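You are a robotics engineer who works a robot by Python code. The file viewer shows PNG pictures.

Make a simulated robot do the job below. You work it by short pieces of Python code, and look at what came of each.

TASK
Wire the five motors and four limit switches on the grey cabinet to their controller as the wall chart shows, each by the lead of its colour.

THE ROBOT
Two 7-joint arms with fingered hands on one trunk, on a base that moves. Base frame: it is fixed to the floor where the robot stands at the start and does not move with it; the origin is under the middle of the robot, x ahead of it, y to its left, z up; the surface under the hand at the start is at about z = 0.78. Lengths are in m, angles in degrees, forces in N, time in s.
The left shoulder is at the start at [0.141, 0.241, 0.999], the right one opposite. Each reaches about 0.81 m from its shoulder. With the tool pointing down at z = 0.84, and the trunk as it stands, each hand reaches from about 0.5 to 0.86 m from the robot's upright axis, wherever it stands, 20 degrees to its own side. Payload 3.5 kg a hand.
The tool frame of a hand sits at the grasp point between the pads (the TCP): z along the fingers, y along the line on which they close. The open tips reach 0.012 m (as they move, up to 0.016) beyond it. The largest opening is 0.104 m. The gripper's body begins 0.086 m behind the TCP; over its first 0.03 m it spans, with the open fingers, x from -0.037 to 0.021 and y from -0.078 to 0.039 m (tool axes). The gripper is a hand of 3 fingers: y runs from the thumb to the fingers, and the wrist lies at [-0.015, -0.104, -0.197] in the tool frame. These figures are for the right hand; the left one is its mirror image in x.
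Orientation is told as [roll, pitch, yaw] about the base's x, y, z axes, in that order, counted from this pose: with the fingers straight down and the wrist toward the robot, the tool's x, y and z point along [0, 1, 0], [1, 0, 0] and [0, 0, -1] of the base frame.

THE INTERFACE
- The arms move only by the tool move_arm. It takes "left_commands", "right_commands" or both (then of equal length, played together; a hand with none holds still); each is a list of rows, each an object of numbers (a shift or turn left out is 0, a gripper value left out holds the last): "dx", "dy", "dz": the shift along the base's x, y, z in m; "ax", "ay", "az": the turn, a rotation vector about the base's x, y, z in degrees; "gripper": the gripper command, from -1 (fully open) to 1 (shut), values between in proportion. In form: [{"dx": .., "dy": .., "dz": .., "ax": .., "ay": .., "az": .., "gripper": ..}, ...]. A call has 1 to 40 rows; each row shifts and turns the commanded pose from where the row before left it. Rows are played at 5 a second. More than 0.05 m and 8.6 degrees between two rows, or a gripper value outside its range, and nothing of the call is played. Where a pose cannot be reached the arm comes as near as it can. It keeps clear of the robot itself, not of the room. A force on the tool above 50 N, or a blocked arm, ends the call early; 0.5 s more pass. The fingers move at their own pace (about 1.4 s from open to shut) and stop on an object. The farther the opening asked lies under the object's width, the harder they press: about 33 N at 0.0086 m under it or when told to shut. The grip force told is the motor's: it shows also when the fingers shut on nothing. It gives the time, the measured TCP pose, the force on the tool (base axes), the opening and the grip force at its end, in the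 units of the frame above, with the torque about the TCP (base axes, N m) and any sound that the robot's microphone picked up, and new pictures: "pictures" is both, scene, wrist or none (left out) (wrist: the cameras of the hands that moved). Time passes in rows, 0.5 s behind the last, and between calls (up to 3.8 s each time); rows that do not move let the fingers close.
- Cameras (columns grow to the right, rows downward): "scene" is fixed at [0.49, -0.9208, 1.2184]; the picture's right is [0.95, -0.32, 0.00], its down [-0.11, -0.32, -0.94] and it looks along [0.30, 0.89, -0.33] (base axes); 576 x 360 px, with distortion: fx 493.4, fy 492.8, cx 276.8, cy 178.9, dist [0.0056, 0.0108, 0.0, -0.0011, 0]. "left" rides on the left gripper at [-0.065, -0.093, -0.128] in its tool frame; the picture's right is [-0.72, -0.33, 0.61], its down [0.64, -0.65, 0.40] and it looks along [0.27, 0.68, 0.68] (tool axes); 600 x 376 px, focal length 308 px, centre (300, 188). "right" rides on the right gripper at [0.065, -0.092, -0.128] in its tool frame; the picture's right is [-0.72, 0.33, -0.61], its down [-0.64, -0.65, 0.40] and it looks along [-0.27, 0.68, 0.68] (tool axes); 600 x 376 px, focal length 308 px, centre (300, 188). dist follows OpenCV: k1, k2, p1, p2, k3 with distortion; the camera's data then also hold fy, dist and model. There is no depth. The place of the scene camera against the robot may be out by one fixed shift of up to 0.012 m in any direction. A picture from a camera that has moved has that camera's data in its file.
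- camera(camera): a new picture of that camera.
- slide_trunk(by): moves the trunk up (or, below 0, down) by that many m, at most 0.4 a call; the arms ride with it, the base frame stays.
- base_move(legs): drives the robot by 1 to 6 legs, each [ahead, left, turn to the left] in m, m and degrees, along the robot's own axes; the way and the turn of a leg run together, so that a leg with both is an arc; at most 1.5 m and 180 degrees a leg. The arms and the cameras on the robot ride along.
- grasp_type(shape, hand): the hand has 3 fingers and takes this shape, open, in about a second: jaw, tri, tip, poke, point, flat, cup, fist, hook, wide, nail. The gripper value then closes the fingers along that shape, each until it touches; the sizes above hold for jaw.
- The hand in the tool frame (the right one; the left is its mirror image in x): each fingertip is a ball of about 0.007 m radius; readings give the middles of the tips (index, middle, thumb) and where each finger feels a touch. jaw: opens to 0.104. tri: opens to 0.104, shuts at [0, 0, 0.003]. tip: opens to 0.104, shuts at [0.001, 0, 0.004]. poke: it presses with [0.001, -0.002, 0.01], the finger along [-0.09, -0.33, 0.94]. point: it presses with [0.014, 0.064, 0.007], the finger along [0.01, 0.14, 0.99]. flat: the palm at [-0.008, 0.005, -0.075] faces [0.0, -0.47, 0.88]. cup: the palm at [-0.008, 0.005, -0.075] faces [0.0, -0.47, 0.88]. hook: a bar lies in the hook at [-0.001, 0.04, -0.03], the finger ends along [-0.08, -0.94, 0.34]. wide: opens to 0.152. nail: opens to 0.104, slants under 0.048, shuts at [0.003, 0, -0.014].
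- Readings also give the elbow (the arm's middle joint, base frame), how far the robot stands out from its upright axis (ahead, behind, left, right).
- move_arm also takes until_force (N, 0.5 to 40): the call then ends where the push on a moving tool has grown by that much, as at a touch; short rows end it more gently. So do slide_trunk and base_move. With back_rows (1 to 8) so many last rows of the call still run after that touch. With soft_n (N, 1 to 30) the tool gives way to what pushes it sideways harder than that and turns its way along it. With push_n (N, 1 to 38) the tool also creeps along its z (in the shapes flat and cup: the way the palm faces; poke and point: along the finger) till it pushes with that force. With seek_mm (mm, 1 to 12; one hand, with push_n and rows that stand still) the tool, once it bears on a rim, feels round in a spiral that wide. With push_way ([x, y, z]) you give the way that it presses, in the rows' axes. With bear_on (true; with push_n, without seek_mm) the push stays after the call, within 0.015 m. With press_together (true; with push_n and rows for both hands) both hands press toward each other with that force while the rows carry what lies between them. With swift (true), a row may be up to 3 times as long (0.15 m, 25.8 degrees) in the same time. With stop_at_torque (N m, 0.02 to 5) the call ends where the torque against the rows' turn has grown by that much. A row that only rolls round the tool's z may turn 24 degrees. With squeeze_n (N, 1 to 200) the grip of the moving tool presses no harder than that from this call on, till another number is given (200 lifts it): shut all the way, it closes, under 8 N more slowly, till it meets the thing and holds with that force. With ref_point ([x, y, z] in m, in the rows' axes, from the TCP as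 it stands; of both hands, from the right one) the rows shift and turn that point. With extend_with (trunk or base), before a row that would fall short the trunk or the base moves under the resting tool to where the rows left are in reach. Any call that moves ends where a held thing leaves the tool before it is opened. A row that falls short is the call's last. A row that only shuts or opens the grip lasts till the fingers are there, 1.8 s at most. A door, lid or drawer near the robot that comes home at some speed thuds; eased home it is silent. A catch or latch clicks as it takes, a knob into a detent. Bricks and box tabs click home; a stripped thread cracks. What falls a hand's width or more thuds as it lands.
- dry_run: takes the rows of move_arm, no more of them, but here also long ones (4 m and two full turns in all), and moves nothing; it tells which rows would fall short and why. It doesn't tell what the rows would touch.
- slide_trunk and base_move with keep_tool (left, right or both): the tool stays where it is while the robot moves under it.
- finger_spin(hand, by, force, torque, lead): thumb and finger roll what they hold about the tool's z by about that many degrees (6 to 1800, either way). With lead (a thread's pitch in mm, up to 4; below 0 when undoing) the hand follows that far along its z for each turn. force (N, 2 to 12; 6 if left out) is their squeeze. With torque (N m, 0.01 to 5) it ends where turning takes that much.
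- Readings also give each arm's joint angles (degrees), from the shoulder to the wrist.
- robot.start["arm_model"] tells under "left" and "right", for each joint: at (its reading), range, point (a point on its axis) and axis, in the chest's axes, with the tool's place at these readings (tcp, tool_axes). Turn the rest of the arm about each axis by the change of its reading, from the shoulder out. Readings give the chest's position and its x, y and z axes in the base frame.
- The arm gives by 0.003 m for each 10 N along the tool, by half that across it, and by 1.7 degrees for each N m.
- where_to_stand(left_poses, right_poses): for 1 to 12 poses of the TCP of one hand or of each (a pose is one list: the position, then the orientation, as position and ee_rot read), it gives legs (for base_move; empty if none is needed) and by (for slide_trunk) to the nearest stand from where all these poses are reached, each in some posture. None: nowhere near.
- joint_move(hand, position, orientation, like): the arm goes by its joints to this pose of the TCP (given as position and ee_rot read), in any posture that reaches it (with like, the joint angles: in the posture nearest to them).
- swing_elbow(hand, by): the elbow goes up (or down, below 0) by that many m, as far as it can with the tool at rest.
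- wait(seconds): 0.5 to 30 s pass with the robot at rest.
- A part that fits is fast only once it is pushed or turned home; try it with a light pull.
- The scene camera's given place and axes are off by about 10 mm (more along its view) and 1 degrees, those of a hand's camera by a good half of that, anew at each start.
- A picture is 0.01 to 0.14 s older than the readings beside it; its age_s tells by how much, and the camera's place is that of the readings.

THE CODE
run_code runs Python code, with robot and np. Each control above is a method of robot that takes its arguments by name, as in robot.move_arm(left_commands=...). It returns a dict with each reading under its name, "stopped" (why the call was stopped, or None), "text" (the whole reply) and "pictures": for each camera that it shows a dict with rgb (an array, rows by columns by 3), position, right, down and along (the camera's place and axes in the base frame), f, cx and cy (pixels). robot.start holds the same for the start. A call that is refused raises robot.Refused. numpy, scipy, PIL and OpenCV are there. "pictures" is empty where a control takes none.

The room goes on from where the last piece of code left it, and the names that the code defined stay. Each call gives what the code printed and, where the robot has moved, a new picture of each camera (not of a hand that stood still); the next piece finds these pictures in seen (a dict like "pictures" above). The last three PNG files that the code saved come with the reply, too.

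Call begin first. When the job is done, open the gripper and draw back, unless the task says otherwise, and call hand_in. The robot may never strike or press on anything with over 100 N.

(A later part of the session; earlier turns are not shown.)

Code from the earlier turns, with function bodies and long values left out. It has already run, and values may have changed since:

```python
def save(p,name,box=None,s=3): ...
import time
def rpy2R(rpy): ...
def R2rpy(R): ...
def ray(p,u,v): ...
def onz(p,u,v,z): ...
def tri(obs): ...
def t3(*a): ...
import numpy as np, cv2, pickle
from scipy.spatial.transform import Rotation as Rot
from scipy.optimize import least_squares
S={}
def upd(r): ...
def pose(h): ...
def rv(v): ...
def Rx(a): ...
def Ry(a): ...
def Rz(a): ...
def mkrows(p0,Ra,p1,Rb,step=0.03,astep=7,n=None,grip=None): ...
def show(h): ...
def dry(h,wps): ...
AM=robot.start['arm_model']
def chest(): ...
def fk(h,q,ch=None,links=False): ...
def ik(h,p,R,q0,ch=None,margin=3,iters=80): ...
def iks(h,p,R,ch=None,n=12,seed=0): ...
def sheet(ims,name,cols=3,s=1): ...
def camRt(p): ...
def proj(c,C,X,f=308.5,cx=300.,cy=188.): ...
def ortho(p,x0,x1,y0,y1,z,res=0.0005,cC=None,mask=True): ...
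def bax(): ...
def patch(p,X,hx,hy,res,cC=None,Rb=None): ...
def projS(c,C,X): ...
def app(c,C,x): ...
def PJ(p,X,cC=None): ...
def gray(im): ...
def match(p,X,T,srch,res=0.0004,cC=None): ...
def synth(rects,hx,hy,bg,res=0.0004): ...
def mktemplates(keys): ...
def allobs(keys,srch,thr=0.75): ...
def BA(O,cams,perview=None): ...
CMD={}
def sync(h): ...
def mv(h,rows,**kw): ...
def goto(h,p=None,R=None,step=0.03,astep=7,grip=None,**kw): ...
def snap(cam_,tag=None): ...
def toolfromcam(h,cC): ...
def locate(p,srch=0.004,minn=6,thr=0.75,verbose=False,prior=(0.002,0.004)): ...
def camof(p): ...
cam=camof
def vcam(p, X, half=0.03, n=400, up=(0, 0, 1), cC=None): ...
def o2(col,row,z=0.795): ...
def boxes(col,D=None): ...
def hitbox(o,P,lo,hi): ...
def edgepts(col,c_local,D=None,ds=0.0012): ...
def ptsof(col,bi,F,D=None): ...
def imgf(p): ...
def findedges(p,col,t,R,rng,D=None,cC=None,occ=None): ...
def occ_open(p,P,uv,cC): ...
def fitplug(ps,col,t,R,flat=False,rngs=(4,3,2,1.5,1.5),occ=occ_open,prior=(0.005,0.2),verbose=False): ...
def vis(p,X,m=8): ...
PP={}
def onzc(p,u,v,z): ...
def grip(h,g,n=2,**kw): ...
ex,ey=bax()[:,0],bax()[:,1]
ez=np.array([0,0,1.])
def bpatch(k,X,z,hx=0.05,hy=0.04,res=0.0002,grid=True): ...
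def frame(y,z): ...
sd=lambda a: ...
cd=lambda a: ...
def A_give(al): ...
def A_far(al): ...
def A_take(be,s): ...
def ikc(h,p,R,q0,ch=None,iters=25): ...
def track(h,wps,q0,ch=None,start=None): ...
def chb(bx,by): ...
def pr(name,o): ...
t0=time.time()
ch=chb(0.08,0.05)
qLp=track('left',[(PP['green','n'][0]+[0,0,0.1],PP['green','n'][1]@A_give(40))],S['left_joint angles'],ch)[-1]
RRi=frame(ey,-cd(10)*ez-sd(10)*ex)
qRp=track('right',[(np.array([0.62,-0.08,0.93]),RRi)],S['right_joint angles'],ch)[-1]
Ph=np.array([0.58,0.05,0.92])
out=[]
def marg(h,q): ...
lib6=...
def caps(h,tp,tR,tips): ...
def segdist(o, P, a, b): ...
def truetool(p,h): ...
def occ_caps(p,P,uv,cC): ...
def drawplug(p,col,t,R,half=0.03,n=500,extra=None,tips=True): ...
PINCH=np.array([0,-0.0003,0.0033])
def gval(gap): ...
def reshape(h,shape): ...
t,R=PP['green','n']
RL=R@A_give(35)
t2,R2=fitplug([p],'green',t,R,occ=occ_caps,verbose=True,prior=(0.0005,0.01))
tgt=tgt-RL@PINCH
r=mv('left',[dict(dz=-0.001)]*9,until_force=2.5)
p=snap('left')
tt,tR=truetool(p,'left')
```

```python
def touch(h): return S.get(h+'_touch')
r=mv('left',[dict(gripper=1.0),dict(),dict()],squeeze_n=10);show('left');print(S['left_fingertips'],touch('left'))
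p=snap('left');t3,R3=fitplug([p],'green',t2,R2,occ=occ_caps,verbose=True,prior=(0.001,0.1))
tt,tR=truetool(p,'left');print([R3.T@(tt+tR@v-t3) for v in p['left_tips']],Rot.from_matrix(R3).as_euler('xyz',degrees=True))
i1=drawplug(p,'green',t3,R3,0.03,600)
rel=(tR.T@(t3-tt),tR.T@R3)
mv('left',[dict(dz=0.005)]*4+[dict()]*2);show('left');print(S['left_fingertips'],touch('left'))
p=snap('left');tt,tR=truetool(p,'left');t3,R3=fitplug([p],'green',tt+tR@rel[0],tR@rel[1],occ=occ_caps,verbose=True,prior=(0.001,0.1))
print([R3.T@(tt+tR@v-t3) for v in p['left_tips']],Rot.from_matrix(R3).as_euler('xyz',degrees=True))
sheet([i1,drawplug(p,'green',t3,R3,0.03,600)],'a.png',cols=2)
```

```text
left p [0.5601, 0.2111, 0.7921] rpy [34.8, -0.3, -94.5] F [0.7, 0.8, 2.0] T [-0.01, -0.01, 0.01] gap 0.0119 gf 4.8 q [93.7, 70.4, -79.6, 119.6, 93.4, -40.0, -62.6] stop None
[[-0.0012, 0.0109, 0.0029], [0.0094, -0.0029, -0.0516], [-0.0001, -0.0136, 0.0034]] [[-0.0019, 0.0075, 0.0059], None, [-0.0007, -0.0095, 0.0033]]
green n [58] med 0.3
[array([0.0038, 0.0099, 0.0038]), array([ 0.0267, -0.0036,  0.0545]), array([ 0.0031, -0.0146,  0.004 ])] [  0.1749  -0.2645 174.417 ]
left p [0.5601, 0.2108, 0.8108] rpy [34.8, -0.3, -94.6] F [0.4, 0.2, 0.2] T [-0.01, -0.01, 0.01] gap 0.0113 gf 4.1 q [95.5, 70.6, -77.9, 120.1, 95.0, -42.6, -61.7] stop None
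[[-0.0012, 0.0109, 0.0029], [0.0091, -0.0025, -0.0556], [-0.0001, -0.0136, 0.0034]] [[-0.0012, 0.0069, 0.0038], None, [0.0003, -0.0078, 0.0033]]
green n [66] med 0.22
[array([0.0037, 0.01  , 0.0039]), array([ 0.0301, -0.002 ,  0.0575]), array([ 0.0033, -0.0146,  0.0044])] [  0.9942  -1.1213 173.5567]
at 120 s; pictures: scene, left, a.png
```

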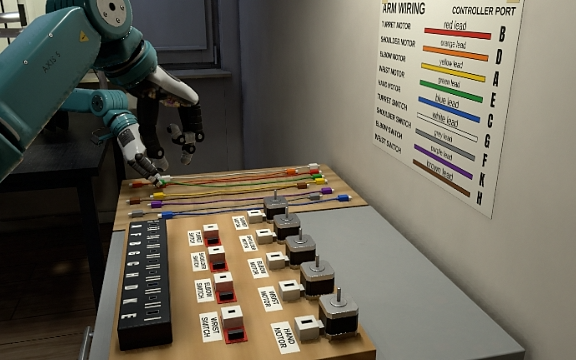

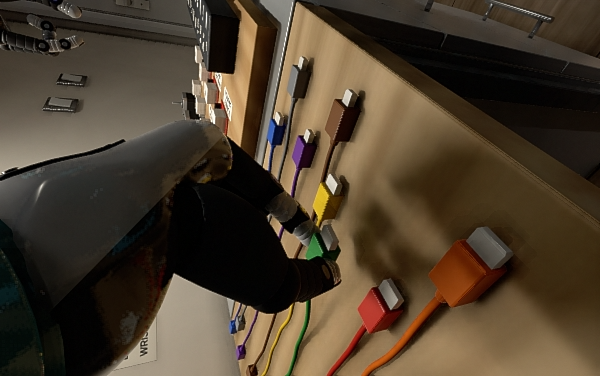

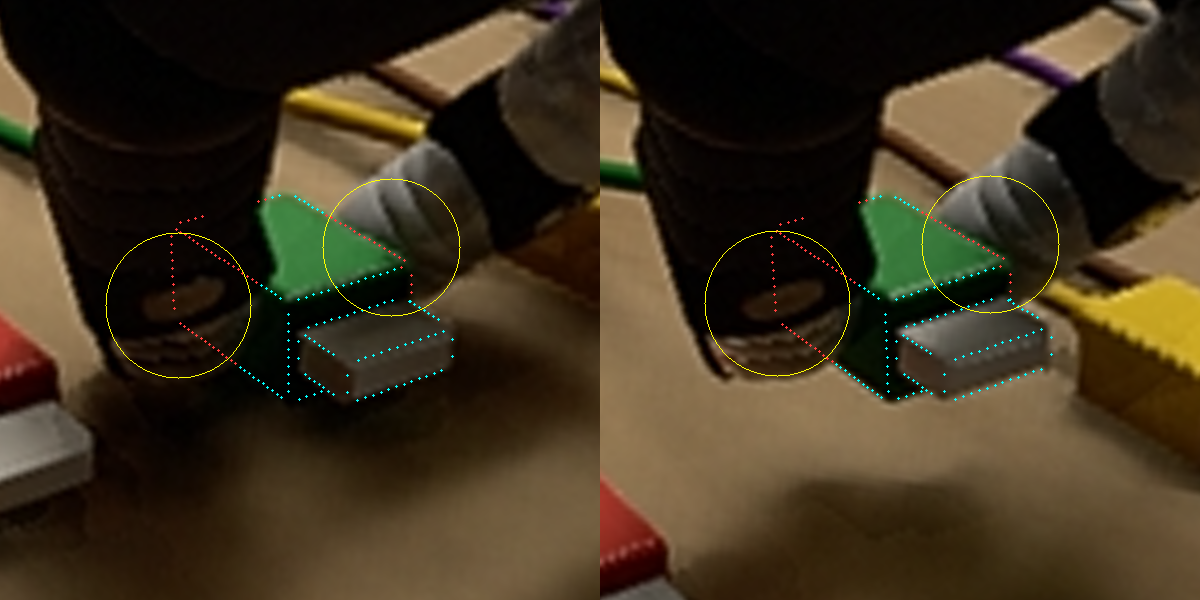

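```python
lib7='''
HELD={}
def fitplug2(ps,col,t,R,cons=(),rngs=(4,3,2,1.5,1.5),prior=(0.003,0.3),verbose=False,ret=False):
    # cons: list of (tipA,tipB,axis index) : plug mid-plane between the tips, tips line roughly along axis
    t0,R0_=t.copy(),R.copy();cs=[cam(p) for p in ps]
    for rng in rngs:
        E=[findedges(p,col,t,R,rng,occ=occ_caps,cC=c) for p,c in zip(ps,cs)]
        def mk(x): return t+x[:3],Rot.from_rotvec(x[3:]).as_matrix()@R
        def res(x):
            tt,RR=mk(x)
            r=[((PJ(p,ptsof(col,bi,F)@RR.T+tt,cC)-U)*N).sum(1)*w/0.6 for p,cC,(bi,F,U,N,w) in zip(ps,cs,E) if len(bi)]
            for a,b,k in cons: r.append(np.full(4,((a+b)/2-tt)@RR[:,k]/0.0006))
            return np.concatenate(r+[(tt-t0)/prior[0],Rot.from_matrix(RR@R0_.T).as_rotvec()/prior[1]])
        s=least_squares(res,np.zeros(6),loss='cauchy',f_scale=rng/2,x_scale=[.001]*3+[.05]*3)
        t,R=mk(s.x)
    ne=sum(len(e[0]) for e in E);sc=float(sum((e[4]*1).sum() for e in E));inl=float((abs(s.fun[:ne])<0.6).sum())
    if verbose:print(col,'n',[len(e[0]) for e in E],'med',np.median(abs(s.fun[:ne])).round(2) if ne else None,'inl',inl)
    return (t,R,inl) if ret else (t,R)
def inhand(h,cams=None,draw=True,prior=(0.002,0.3),rngs=(4,3,2,1.5,1.5),loc=False,verbose=True):
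    H=HELD[h];ps=[snap(c) for c in (cams or [h])]
    if loc:
        for p in ps:
            if p['cam']!='scene':locate(p,verbose=verbose)
    own=[p for p in ps if p['cam']==h]
    tt,tR=truetool(own[0] if own else ps[0],h);tips=[tt+tR@v for v in ps[0][h+'_tips']]
    t,R=fitplug2(ps,H['col'],tt+tR@H['t'],tR@H['R'],[(tips[0],tips[2],H['ax'])],prior=prior,rngs=rngs,verbose=verbose)
    nt,nR=tR.T@(t-tt),tR.T@R
    if verbose:print('  in-hand change mm',((nt-H['t'])*1000).round(1),'deg(plug axes)',Rot.from_matrix(H['R'].T@nR).as_rotvec(degrees=True).round(1),'tips in plug',((R.T@(tips[0]-t))*1000).round(1),((R.T@(tips[2]-t))*1000).round(1))
    H['t'],H['R']=nt,nR;H['last']=(t,R,tt,tR);H['ps']=ps
    return [drawplug(p,H['col'],t,R) for p in ps] if draw else None
def toolfor(h,t,R):
    H=HELD[h];tR=R@H['R'].T;return t-tR@H['t'],tR
def plugnow(h):
    H=HELD[h];p,R=CMD[h];return p+R@H['t'],R@H['R']
'''
open('lib7.py','w').write(lib7);exec(lib7)
HELD['left']=dict(col='green',t=tR.T@(t3-tt),R=tR.T@R3,ax=1)
ims=inhand('left')
goto('left',CMD['left'][0]+[-0.01,0,0.07],step=0.015);ims+=inhand('left')
goto('left',CMD['left'][0]+[-0.035,0.003,0.01],step=0.015);ims+=inhand('left');show('left')
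sheet(ims,'a.png')
```

```text
green n [75] med 0.28 inl 59.0
  in-hand change mm [-1.5 -2.3 -3.5] deg(plug axes) [-1.4 -0.6  0.2] tips in plug [ 0.4 12.   2.3] [ -0.1 -12.5   2.2]
green n [78] med 0.27 inl 63.0
  in-hand change mm [ 0.  -0.1  0. ] deg(plug axes) [ 0.5 -0.8  0.7] tips in plug [ 0.6 12.1  2.2] [ -0.2 -12.4   2.4]
green n [80] med 0.32 inl 64.0
  in-hand change mm [ 0.6 -0.1  0.1] deg(plug axes) [-0.4  3.   2.1] tips in plug [ 1.5 12.2  2.1] [ -0.2 -12.3   2. ]
left p [0.5146, 0.215, 0.891] rpy [35.0, -0.3, -94.6] F [-0.1, 0.6, -0.6] T [0.03, 0.0, 0.01] gap 0.0113 gf 4.3 q [102.6, 76.6, -69.5, 129.1, 101.8, -52.4, -54.7] stop None
at 122 s; pictures: scene, left, a.png
```

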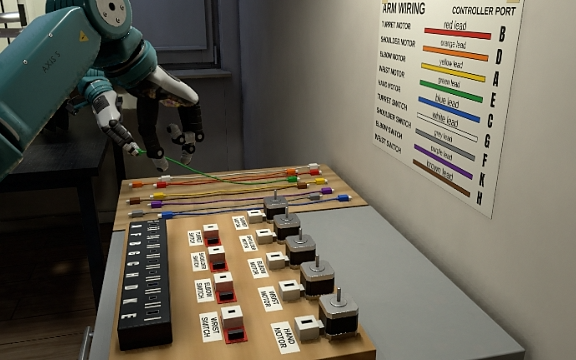

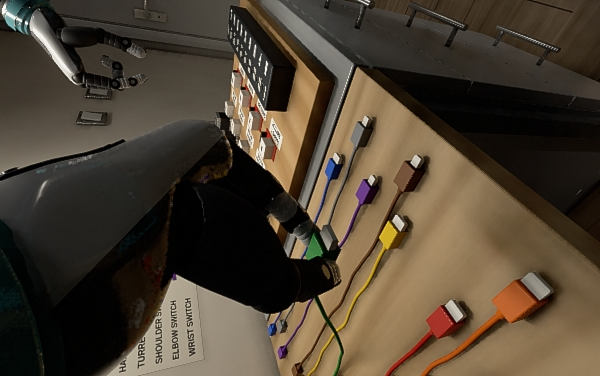

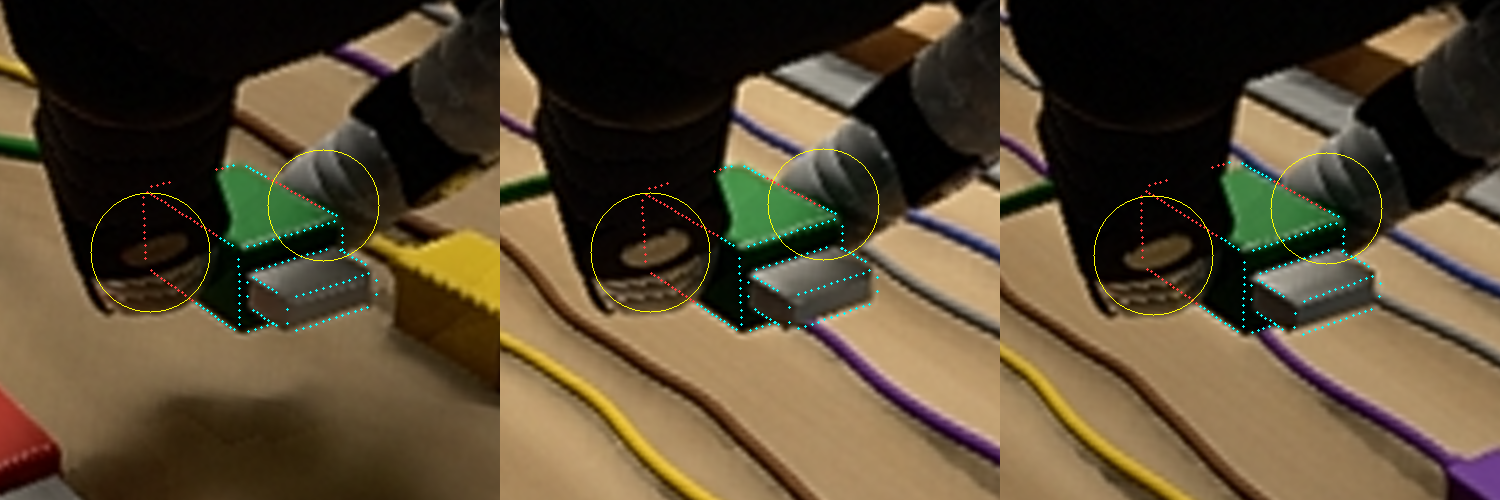

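```python
def ssd(a,b,c,d):
    ts=np.linspace(0,1,15);P=a+ts[:,None]*(b-a);e=d-c;s=np.clip((P-c)@e/(e@e),0,1)
    return np.linalg.norm(P-(c+s[:,None]*e),axis=1).min()
def handclear(pl,Rl,tl,pr_,Rr,tr):
    A=caps('left',pl,Rl,tl);B=caps('right',pr_,Rr,tr)
    return min((round(1000*(ssd(a,b,c,d)-r-s),1),i,j) for i,(a,b,r) in enumerate(A) for j,(c,d,s) in enumerate(B))
Rp=Rz(180-50);tp=np.array([0.55,0.10,0.90])
pl,Rl=toolfor('left',tp,Rp)
def takepose(t,R,be=12,u=-0.004):
    RR=R@A_take(be,-1);return t+R[:,0]*u-RR@PINCH,RR
pr_,Rr=takepose(tp,Rp)
for back,side in((0,0),(0.01,0.004),(0.02,0.01),(0.04,0.025)):
    print(back,side,handclear(pl,Rl,S['left_fingertips'],pr_-Rr[:,2]*back-Rr[:,0]*side,Rr,S['right_fingertips']))
pre=pr_-Rr[:,2]*0.05-Rr[:,0]*0.03
print(R2rpy(Rl),R2rpy(Rr),Rr[:,0])
print(dry('left',[(pl,Rl)]))
Rmid=Rot.from_rotvec(0.5*Rot.from_matrix(Rr@CMD['right'][1].T).as_rotvec()).as_matrix()@CMD['right'][1]
print(R2rpy(Rmid),np.degrees(Rot.from_matrix(Rr@CMD['right'][1].T).magnitude()))
for o in track('right',[(np.array([0.56,-0.08,0.98]),Rmid),(pre,Rr),(pr_,Rr)],S['right_joint angles']):pr('r',o)
print(dry('right',[(np.array([0.56,-0.08,0.98]),Rmid),(pre,Rr),(pr_,Rr)]))
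```

```text
0 0 (np.float64(6.1), 7, 3)
0.01 0.004 (np.float64(9.7), 0, 3)
0.02 0.01 (np.float64(15.2), 0, 3)
0.04 0.025 (np.float64(33.4), 0, 0)
solution.py:74: UserWarning: Gimbal lock detected. Setting third angle to zero since it is not possible to uniquely determine all angles.
[  34.3834   -0.6905 -141.1762] [62. 90.  0.] [0.8829 0.4695 0.    ]
every row is in reach
left fingertips at the last pose, as now bent (base frame): [[0.54, 0.091, 0.902], [0.536, 0.121, 0.956], [0.56, 0.107, 0.903]]
[27.1654 41.6592  2.8346] 121.16134060310314
   r [120.  28. -73.  75. 110. -98.  68.] 0.0 0.0002
   r [ 98.  22. -69.  73. 124. -82. 112.] 0.0001 0.0001
   r [ 98.  12. -69.  66. 121. -81. 113.] 0.0001 0.0001
every row is in reach
right fingertips at the last pose, as now bent (base frame): [[0.552, 0.098, 0.88], [0.568, 0.049, 0.902], [0.553, 0.097, 0.919]]
at 123 s; pictures: scene
```

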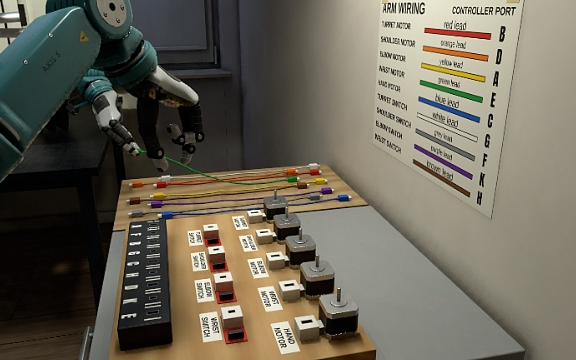

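```python
import warnings;warnings.filterwarnings('ignore')
goto('left',pl,Rl,step=0.02,astep=6)
goto('right',np.array([0.56,-0.08,0.98]),Rmid);goto('right',pre,Rr);upd(robot.wait(seconds=0.5));show('right');show('left')
ims=inhand('left',['left','right']);sheet(ims,'a.png',cols=2)
save(HELD['left']['ps'][1],'b.png',s=2.5)
```

```text
right p [0.5511, 0.0372, 0.901] rpy [20.4, 89.7, -41.6] F [-0.1, -1.3, 0.1] T [0.01, 0.01, 0.0] gap 0.024 gf 0.1 q [99.0, 22.1, -70.7, 73.2, 125.0, -81.5, 111.3] stop None
left p [0.5486, 0.0998, 0.9059] rpy [34.8, -0.8, -141.3] F [0.1, 0.9, -0.5] T [0.0, -0.02, 0.01] gap 0.0116 gf 3.8 q [104.3, 43.7, -68.8, 94.7, 127.1, -77.1, -101.3] stop None
green n [79, 61] med 0.45 inl 83.0
  in-hand change mm [0.7 0.9 1.6] deg(plug axes) [ 0.8 -3.9 -0.4] tips in plug [ 1.8 12.6  1.3] [  1.9 -13.2   3.1]
at 130 s; pictures: scene, right, left, a.png, b.png
```

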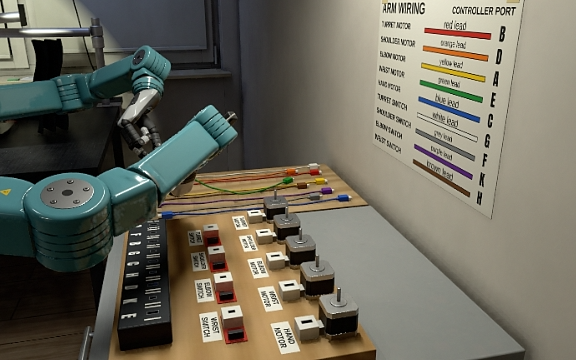

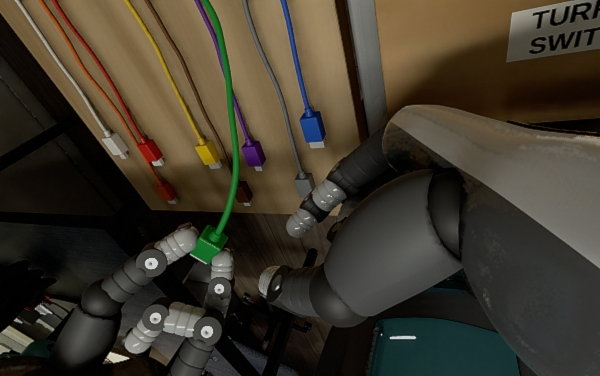

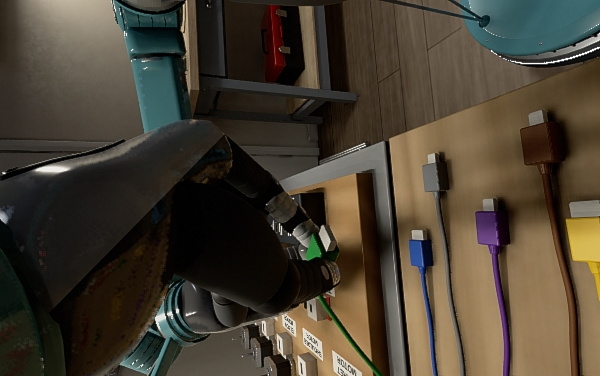

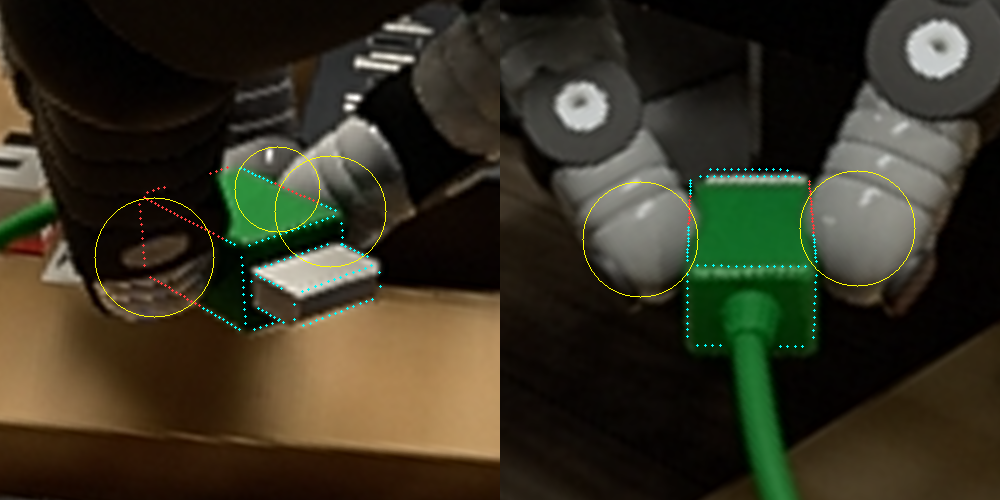

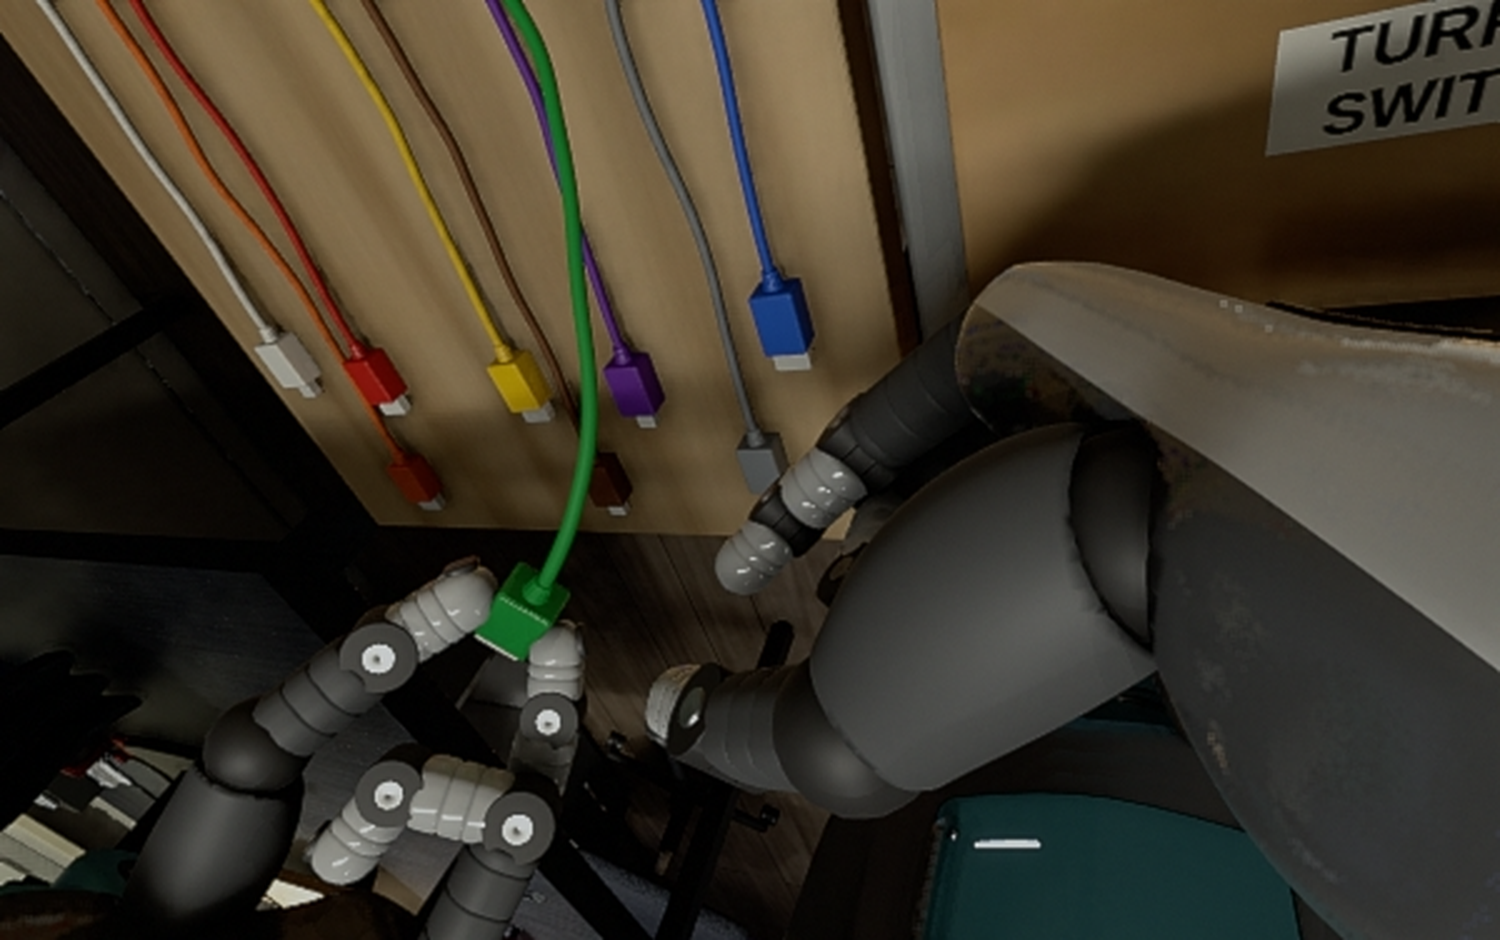

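```python
lib8='''
def fit3(ps,col,t,R,cons=(),rngs=(4,3,2,1.5,1.5),prior=(0.003,0.3),verbose=False):
    # per-picture shift as nuisance; cons: (picture index or None,tipA,tipB,axis)
    t0,R0_=t.copy(),R.copy();cs=[cam(p) for p in ps];n=len(ps);D=np.zeros((n,3))
    sg=np.array([0.0001 if 'lx' in p else (0.001 if p['cam']=='scene' else 0.0005) for p in ps])
    for rng in rngs:
        E=[findedges(p,col,t-d,R,rng,occ=occ_caps,cC=c) for p,c,d in zip(ps,cs,D)]
        def mk(x): return t+x[:3],Rot.from_rotvec(x[3:6]).as_matrix()@R,D+x[6:].reshape(-1,3)
        def res(x):
            tt,RR,DD=mk(x)
            r=[((PJ(p,ptsof(col,bi,F)@RR.T+tt-d,cC)-U)*N).sum(1)*w/0.6 for p,cC,d,(bi,F,U,N,w) in zip(ps,cs,DD,E) if len(bi)]
            for i,a,b,k in cons: r.append(np.full(4,((a+b)/2+(0 if i is None else DD[i])-tt)@RR[:,k]/0.001))
            return np.concatenate(r+[(tt-t0)/prior[0],Rot.from_matrix(RR@R0_.T).as_rotvec()/prior[1]]+[(DD/sg[:,None]/2).ravel()]*4)
        s=least_squares(res,np.zeros(6+3*n),loss='cauchy',f_scale=rng/2,x_scale=[.001]*3+[.05]*3+[.001]*3*n)
        t,R,D=mk(s.x)
    ne=sum(len(e[0]) for e in E);inl=int((abs(s.fun[:ne])<0.6).sum())
    if verbose:print(col,'n',[len(e[0]) for e in E],'med',np.median(abs(s.fun[:ne])).round(2) if ne else None,'inl',inl,'shift',(D*1000).round(1).tolist())
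    return t,R,D,inl
def inhand(h,cams=None,draw=True,prior=(0.002,0.3),rngs=(4,3,2,1.5,1.5),loc=False,verbose=True,ps=None):
    H=HELD[h]
    if ps is None:
        ps=[snap(c) for c in (cams or [h])]
        if loc:
            for p in ps:
                if p['cam']!='scene':locate(p,verbose=verbose)
    own=[i for i,p in enumerate(ps) if p['cam']==h];i=own[0] if own else None
    tt,tR=truetool(ps[i or 0],h);tips=[tt+tR@v for v in ps[0][h+'_tips']]
    t,R,D,inl=fit3(ps,H['col'],tt+tR@H['t'],tR@H['R'],[(i,tips[0],tips[2],H['ax'])],prior=prior,rngs=rngs,verbose=verbose)
    d=D[i] if i is not None else 0;tt=tt+d
    nt,nR=tR.T@(t-tt),tR.T@R
    if verbose:print('  in-hand change mm',((nt-H['t'])*1000).round(1),'deg(plug axes)',Rot.from_matrix(H['R'].T@nR).as_rotvec(degrees=True).round(1),'tips in plug',((R.T@(tips[0]+d-t))*1000).round(1),((R.T@(tips[2]+d-t))*1000).round(1))
    H['t'],H['R']=nt,nR;H['last']=(t,R,tt,tR);H['ps']=ps;H['D']=D
    return [drawplug(p,H['col'],t-d,R) for p,d in zip(ps,D)] if draw else None
'''
open('lib8.py','w').write(lib8);exec(lib8)
print(S['right_elbow'])
def takeerr(be=12,u=-0.004):
    H=HELD['left'];t,R=H['last'][:2];i=[p['cam'] for p in H['ps']].index('right')
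    tt,tR=truetool(H['ps'][i],'right');tt=tt+H['D'][i];tips=H['ps'][i]['right_tips']
    pd,Rd=takepose(t,R,be,u)
    print('  right tips in plug',(R.T@(tt+tR@tips[0]-t)*1000).round(1),(R.T@(tt+tR@tips[2]-t)*1000).round(1))
    dR=Rd@tR.T;return CMD['right'][0]+pd-tt,dR@CMD['right'][1]
ims=inhand('left',['left','right']);pr_,Rr=takeerr()
goto('right',pr_-Rr[:,2]*0.018-Rr[:,0]*0.008,Rr,step=0.01);ims=inhand('left',['left','right']);pr_,Rr=takeerr()
goto('right',pr_,Rr,step=0.004,until_force=3);upd(robot.wait(seconds=0.5));show('right');print(touch('right'))
ims+=inhand('left',['left','right']);pr_,Rr=takeerr();print((pr_-CMD['right'][0])*1000)
sheet(ims,'a.png',cols=2)
```

```text
[0.4267, -0.3297, 0.9593]
green n [79, 66] med 0.29 inl 113 shift [[0.5, -0.1, -0.1], [-0.7, 0.1, 0.1]]
  in-hand change mm [0.1 0.5 0.3] deg(plug axes) [-1.3 -0.7 -2.1] tips in plug [ 1.6 12.1  1.8] [  2.6 -13.7   3. ]
  right tips in plug [-44.9  36.2 -13.7] [-44.   36.2  26.2]
green n [82, 79] med 0.34 inl 123 shift [[0.3, -0.2, -0.1], [-2.3, 0.2, 0.1]]
  in-hand change mm [-0.3  0.3 -0.8] deg(plug axes) [-1.4  0.4  3.2] tips in plug [ 0.5 12.2  2.3] [  2.  -13.9   3.6]
  right tips in plug [-17.   12.7 -21.8] [-19.7  12.   18. ]
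right p [0.5554, 0.0917, 0.8988] rpy [162.1, 85.6, 100.8] F [-0.4, 0.1, -0.3] T [0.0, -0.02, 0.02] gap 0.024 gf 0.1 q [97.9, 13.5, -71.0, 65.6, 125.9, -78.2, 108.3] stop None
None
green n [88, 49] med 0.22 inl 112 shift [[0.3, 0.0, -0.3], [-0.3, -0.1, 0.3]]
  in-hand change mm [-0.5 -1.3 -0.5] deg(plug axes) [ 1.8 -1.   1. ] tips in plug [ 1.5 13.1  1.2] [ -0.3 -13.4   2.9]
  right tips in plug [ -4.   -0.3 -19.5] [-5.6  1.4 20.3]
[-0.0509  1.0525 -0.0341]
at 134 s; pictures: scene, right, a.png
```

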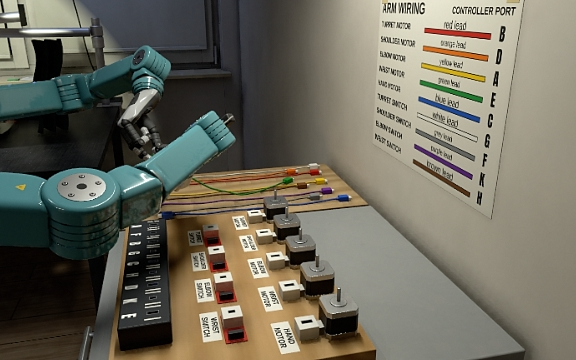

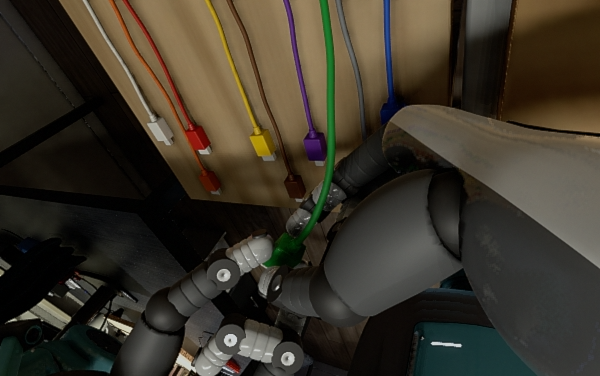

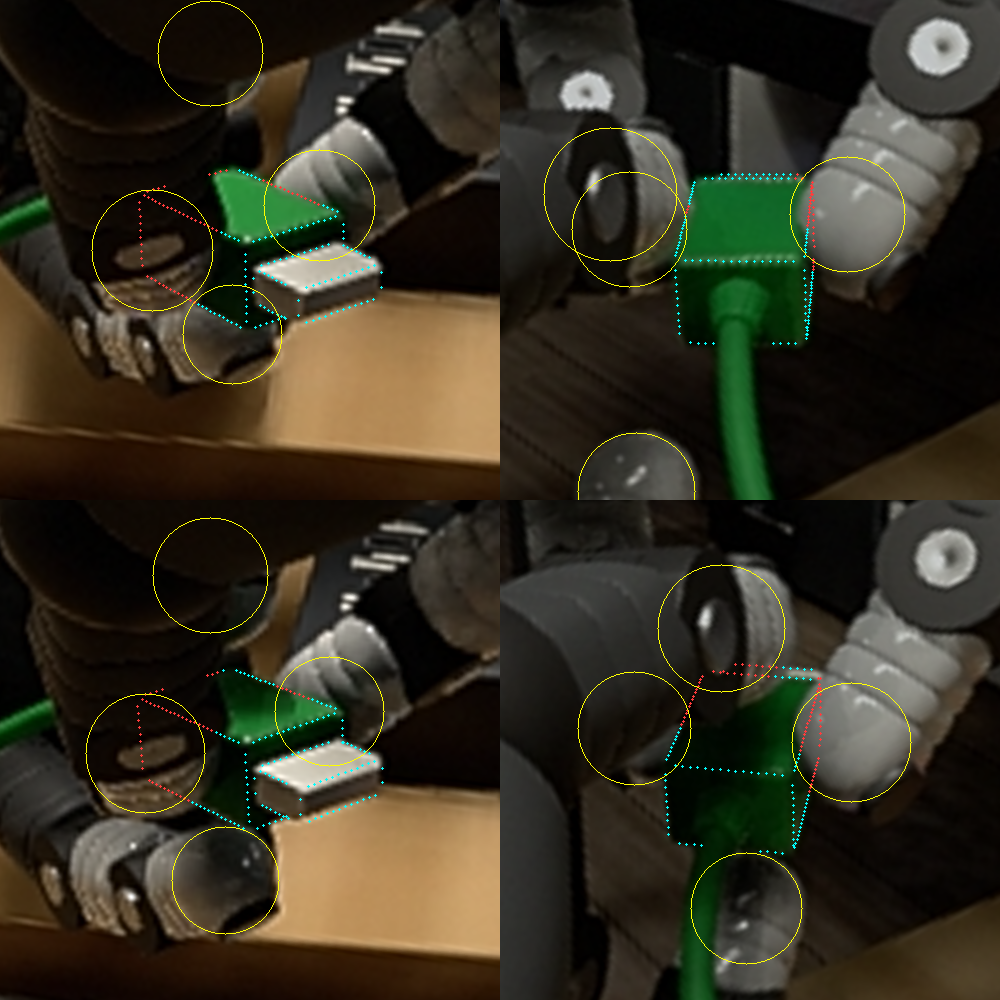

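```python
r=mv('right',[dict(gripper=1.0),dict(),dict()],squeeze_n=15);show('right');show('left');print(S['right_fingertips'],touch('right'))
ims=inhand('left',['left','right'])
t,R=HELD['left']['last'][:2];p=HELD['left']['ps'][1];tt,tR=truetool(p,'right');tt=tt+HELD['left']['D'][1]
HELD['right']=dict(col='green',t=tR.T@(t-tt),R=tR.T@R,ax=2)
print([(R.T@(tt+tR@v-t)*1000).round(1) for v in p['right_tips']])
sheet(ims,'a.png',cols=2)
```

```text
right p [0.5556, 0.0917, 0.8985] rpy [162.1, 85.6, 100.7] F [0.0, 0.2, -0.8] T [0.0, -0.06, 0.01] gap 0.0058 gf 15.4 q [97.8, 13.5, -71.0, 65.6, 125.9, -78.1, 108.3] stop None
left p [0.5485, 0.0997, 0.9064] rpy [34.8, -0.7, -141.3] F [-0.1, -0.1, 1.2] T [-0.02, -0.03, 0.04] gap 0.0128 gf 4.3 q [104.5, 43.7, -68.8, 94.8, 127.1, -77.2, -101.1] stop None
[[0.0014, 0.0081, 0.0042], [-0.0093, -0.0034, -0.0554], [-0.001, -0.0126, 0.0028]] [[0.0004, 0.0035, 0.0038], None, [-0.0001, -0.008, 0.0037]]
green n [79, 30] med 0.3 inl 87 shift [[0.2, 0.1, -0.2], [-0.2, -0.1, 0.3]]
  in-hand change mm [ 0.3 -0.2 -0.1] deg(plug axes) [-1.3 -0.9 -0.5] tips in plug [ 1.5 13.3  1.3] [  0.  -13.3   2.4]
[array([-4.8, -1.2, -9.3]), array([-60.4,  22.2,   3.9]), array([-5. ,  1.7, 11.4])]
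at 136 s; pictures: scene, right, a.png
```

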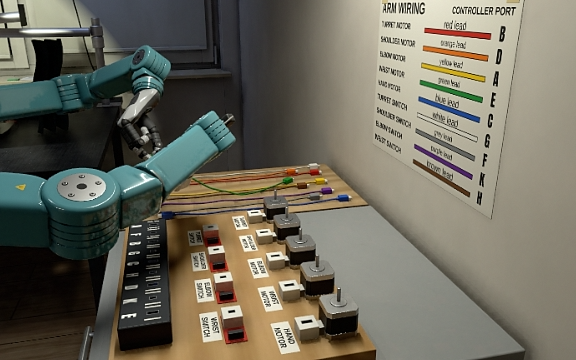

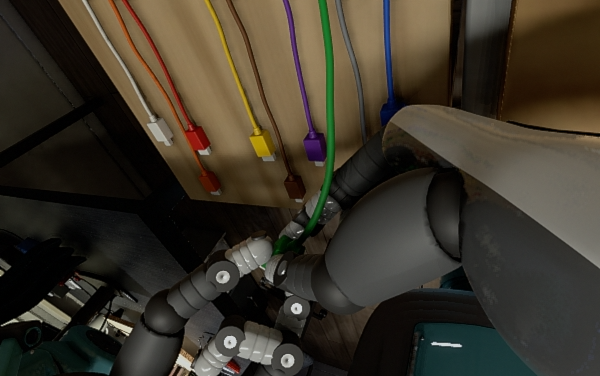

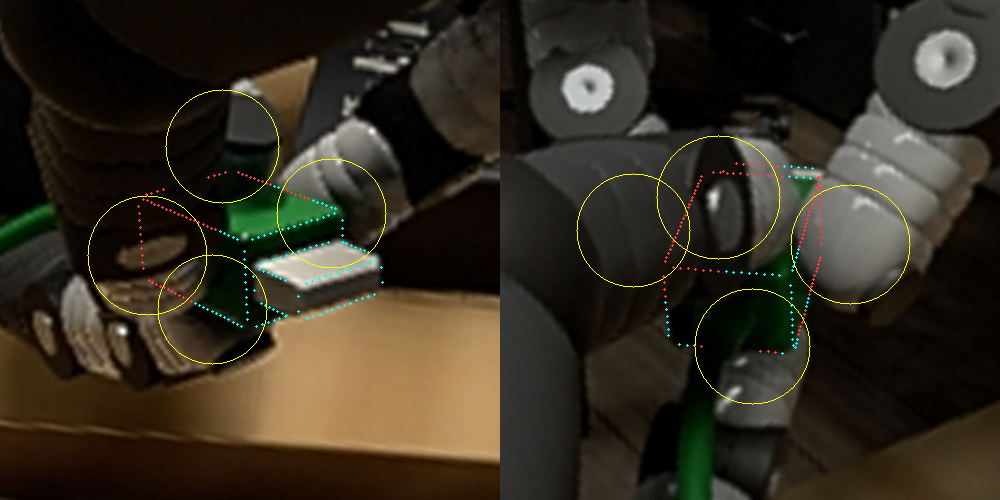

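```python
mv('left',[dict(gripper=gval(0.026)),dict()]);show('left');HELD.pop('left')
pL,RL=CMD['left'];goto('left',pL-RL[:,2]*0.03,step=0.008);show('left');show('right');print(S['right_fingertips'],touch('right'))
ims=inhand('right',['left','right'])
goto('left',pL-RL[:,2]*0.04+Rp[:,0]*0.02-[0,0,0.02],step=0.01)
ims+=inhand('right',['left','right']);sheet(ims,'a.png',cols=2)
```

```text
left p [0.5486, 0.0997, 0.906] rpy [34.8, -0.7, -141.3] F [-1.2, -0.1, 0.5] T [-0.01, 0.02, 0.02] gap 0.0267 gf 0.1 q [104.4, 43.7, -68.8, 94.8, 127.1, -77.2, -101.2] stop None
left p [0.5388, 0.1135, 0.9289] rpy [34.8, -0.7, -141.3] F [0.2, 0.6, 0.3] T [-0.06, 0.0, 0.01] gap 0.0267 gf 0.0 q [106.2, 45.9, -66.7, 96.4, 129.0, -79.6, -99.2] stop None
right p [0.5554, 0.0917, 0.8988] rpy [162.1, 85.6, 100.8] F [0.1, -0.6, 0.2] T [0.03, 0.0, 0.01] gap 0.0057 gf 15.2 q [97.8, 13.5, -71.0, 65.6, 125.9, -78.2, 108.2] stop None
[[0.0014, 0.0081, 0.0042], [-0.008, -0.0033, -0.0576], [-0.001, -0.0126, 0.0028]] [[0.0014, 0.004, 0.0037], None, [-0.0007, -0.008, 0.0029]]
green n [103, 62] med 0.29 inl 125 shift [[0.4, 0.0, -0.1], [-0.4, 0.0, 0.0]]
  in-hand change mm [ 0.1 -0.4 -0.5] deg(plug axes) [-2.1  0.9  0.2] tips in plug [-4.3 -0.8 -9.8] [-4.7  1.3 11. ]
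green n [4, 67] med 0.24 inl 58 shift [[0.3, 0.0, 0.0], [-0.3, -0.0, -0.0]]
  in-hand change mm [-0.3  0.3  0.3] deg(plug axes) [-4.8  1.2 -1. ] tips in plug [-4.4 -0.4 -9.7] [-5.3  0.  11.2]
at 140 s; pictures: scene, left, a.png
```

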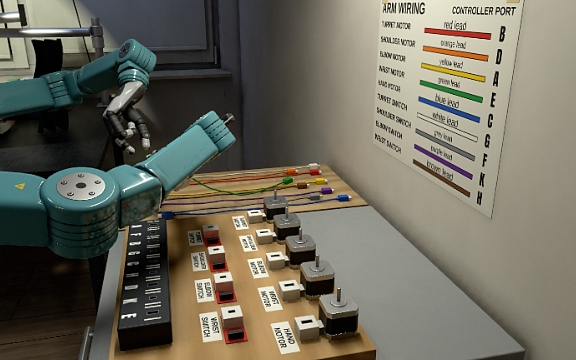

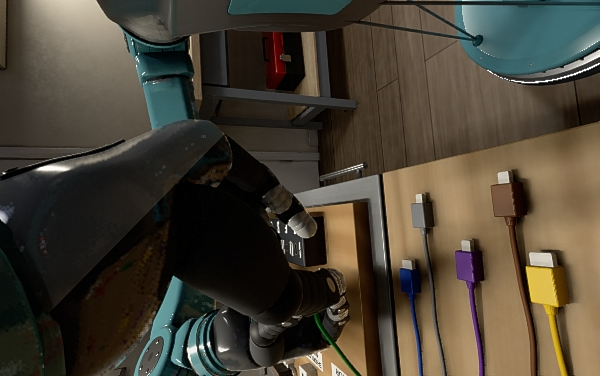

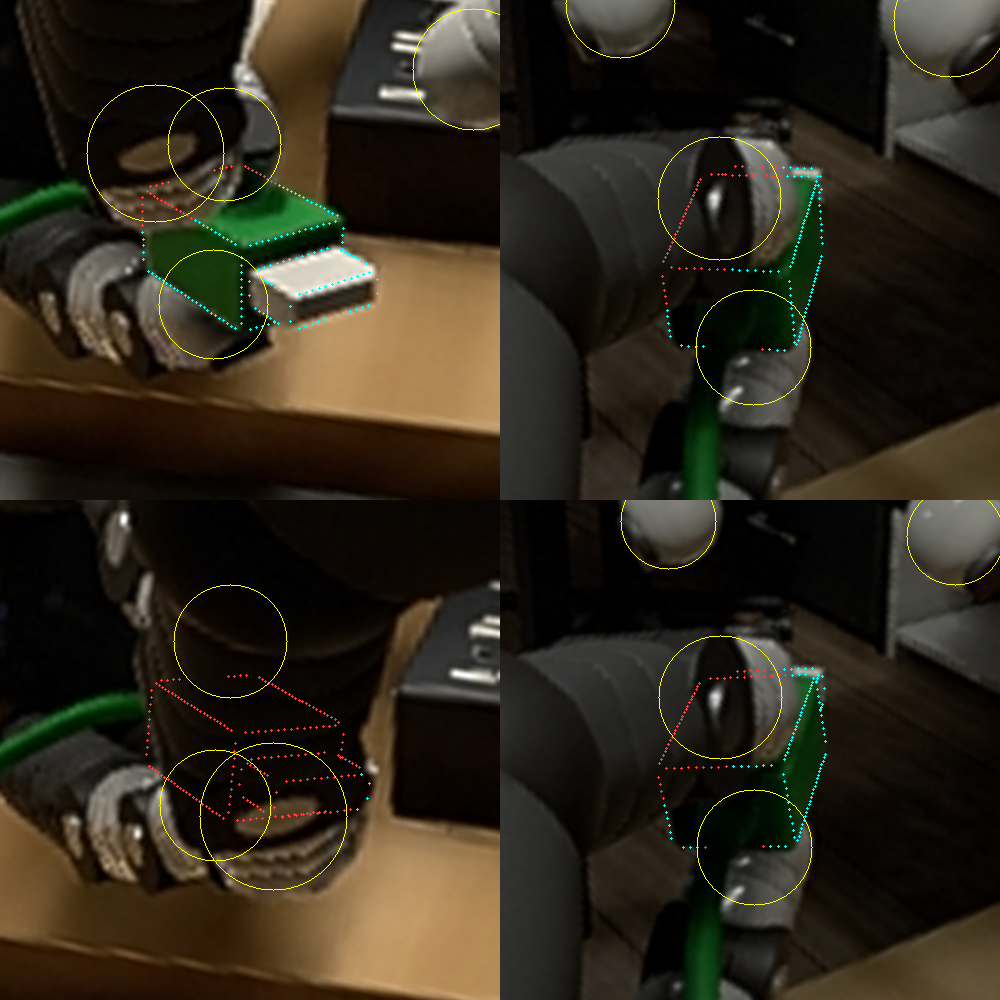

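```python
goto('left',pL-RL[:,2]*0.04+[0,0.01,0.02],step=0.01)
ims=inhand('right',['left','right'])
sheet(ims,'a.png',cols=2)
Rf=Rz(-5)@A_far(45)
print(dry('left',[([0.58,0.20,0.97],rpy2R([30,0,-110])),([0.76,0.20,0.88],Rf)]))
goto('left',[0.58,0.20,0.97],rpy2R([30,0,-110]));goto('left',[0.76,0.20,0.88],Rf);show('left')
save(snap('left'),'b.png',s=2.5)
```

```text
green n [113, 68] med 0.37 inl 134 shift [[1.5, 0.1, -0.1], [-0.4, -0.0, 0.0]]
  in-hand change mm [ 0.3 -0.4 -0.7] deg(plug axes) [ 2.5 -1.1  0. ] tips in plug [ -3.9  -0.6 -10. ] [-4.4  0.7 10.9]
every row is in reach
left fingertips at the last pose, as now bent (base frame): [[0.762, 0.18, 0.877], [0.734, 0.206, 0.92], [0.764, 0.221, 0.878]]
left p [0.7598, 0.1989, 0.8802] rpy [45.1, -0.2, -95.0] F [0.3, -0.2, -0.2] T [0.01, 0.01, -0.04] gap 0.0267 gf 0.0 q [103.2, 41.3, -72.3, 71.0, 106.5, -50.4, -89.8] stop None
at 145 s; pictures: scene, left, a.png, b.png
```

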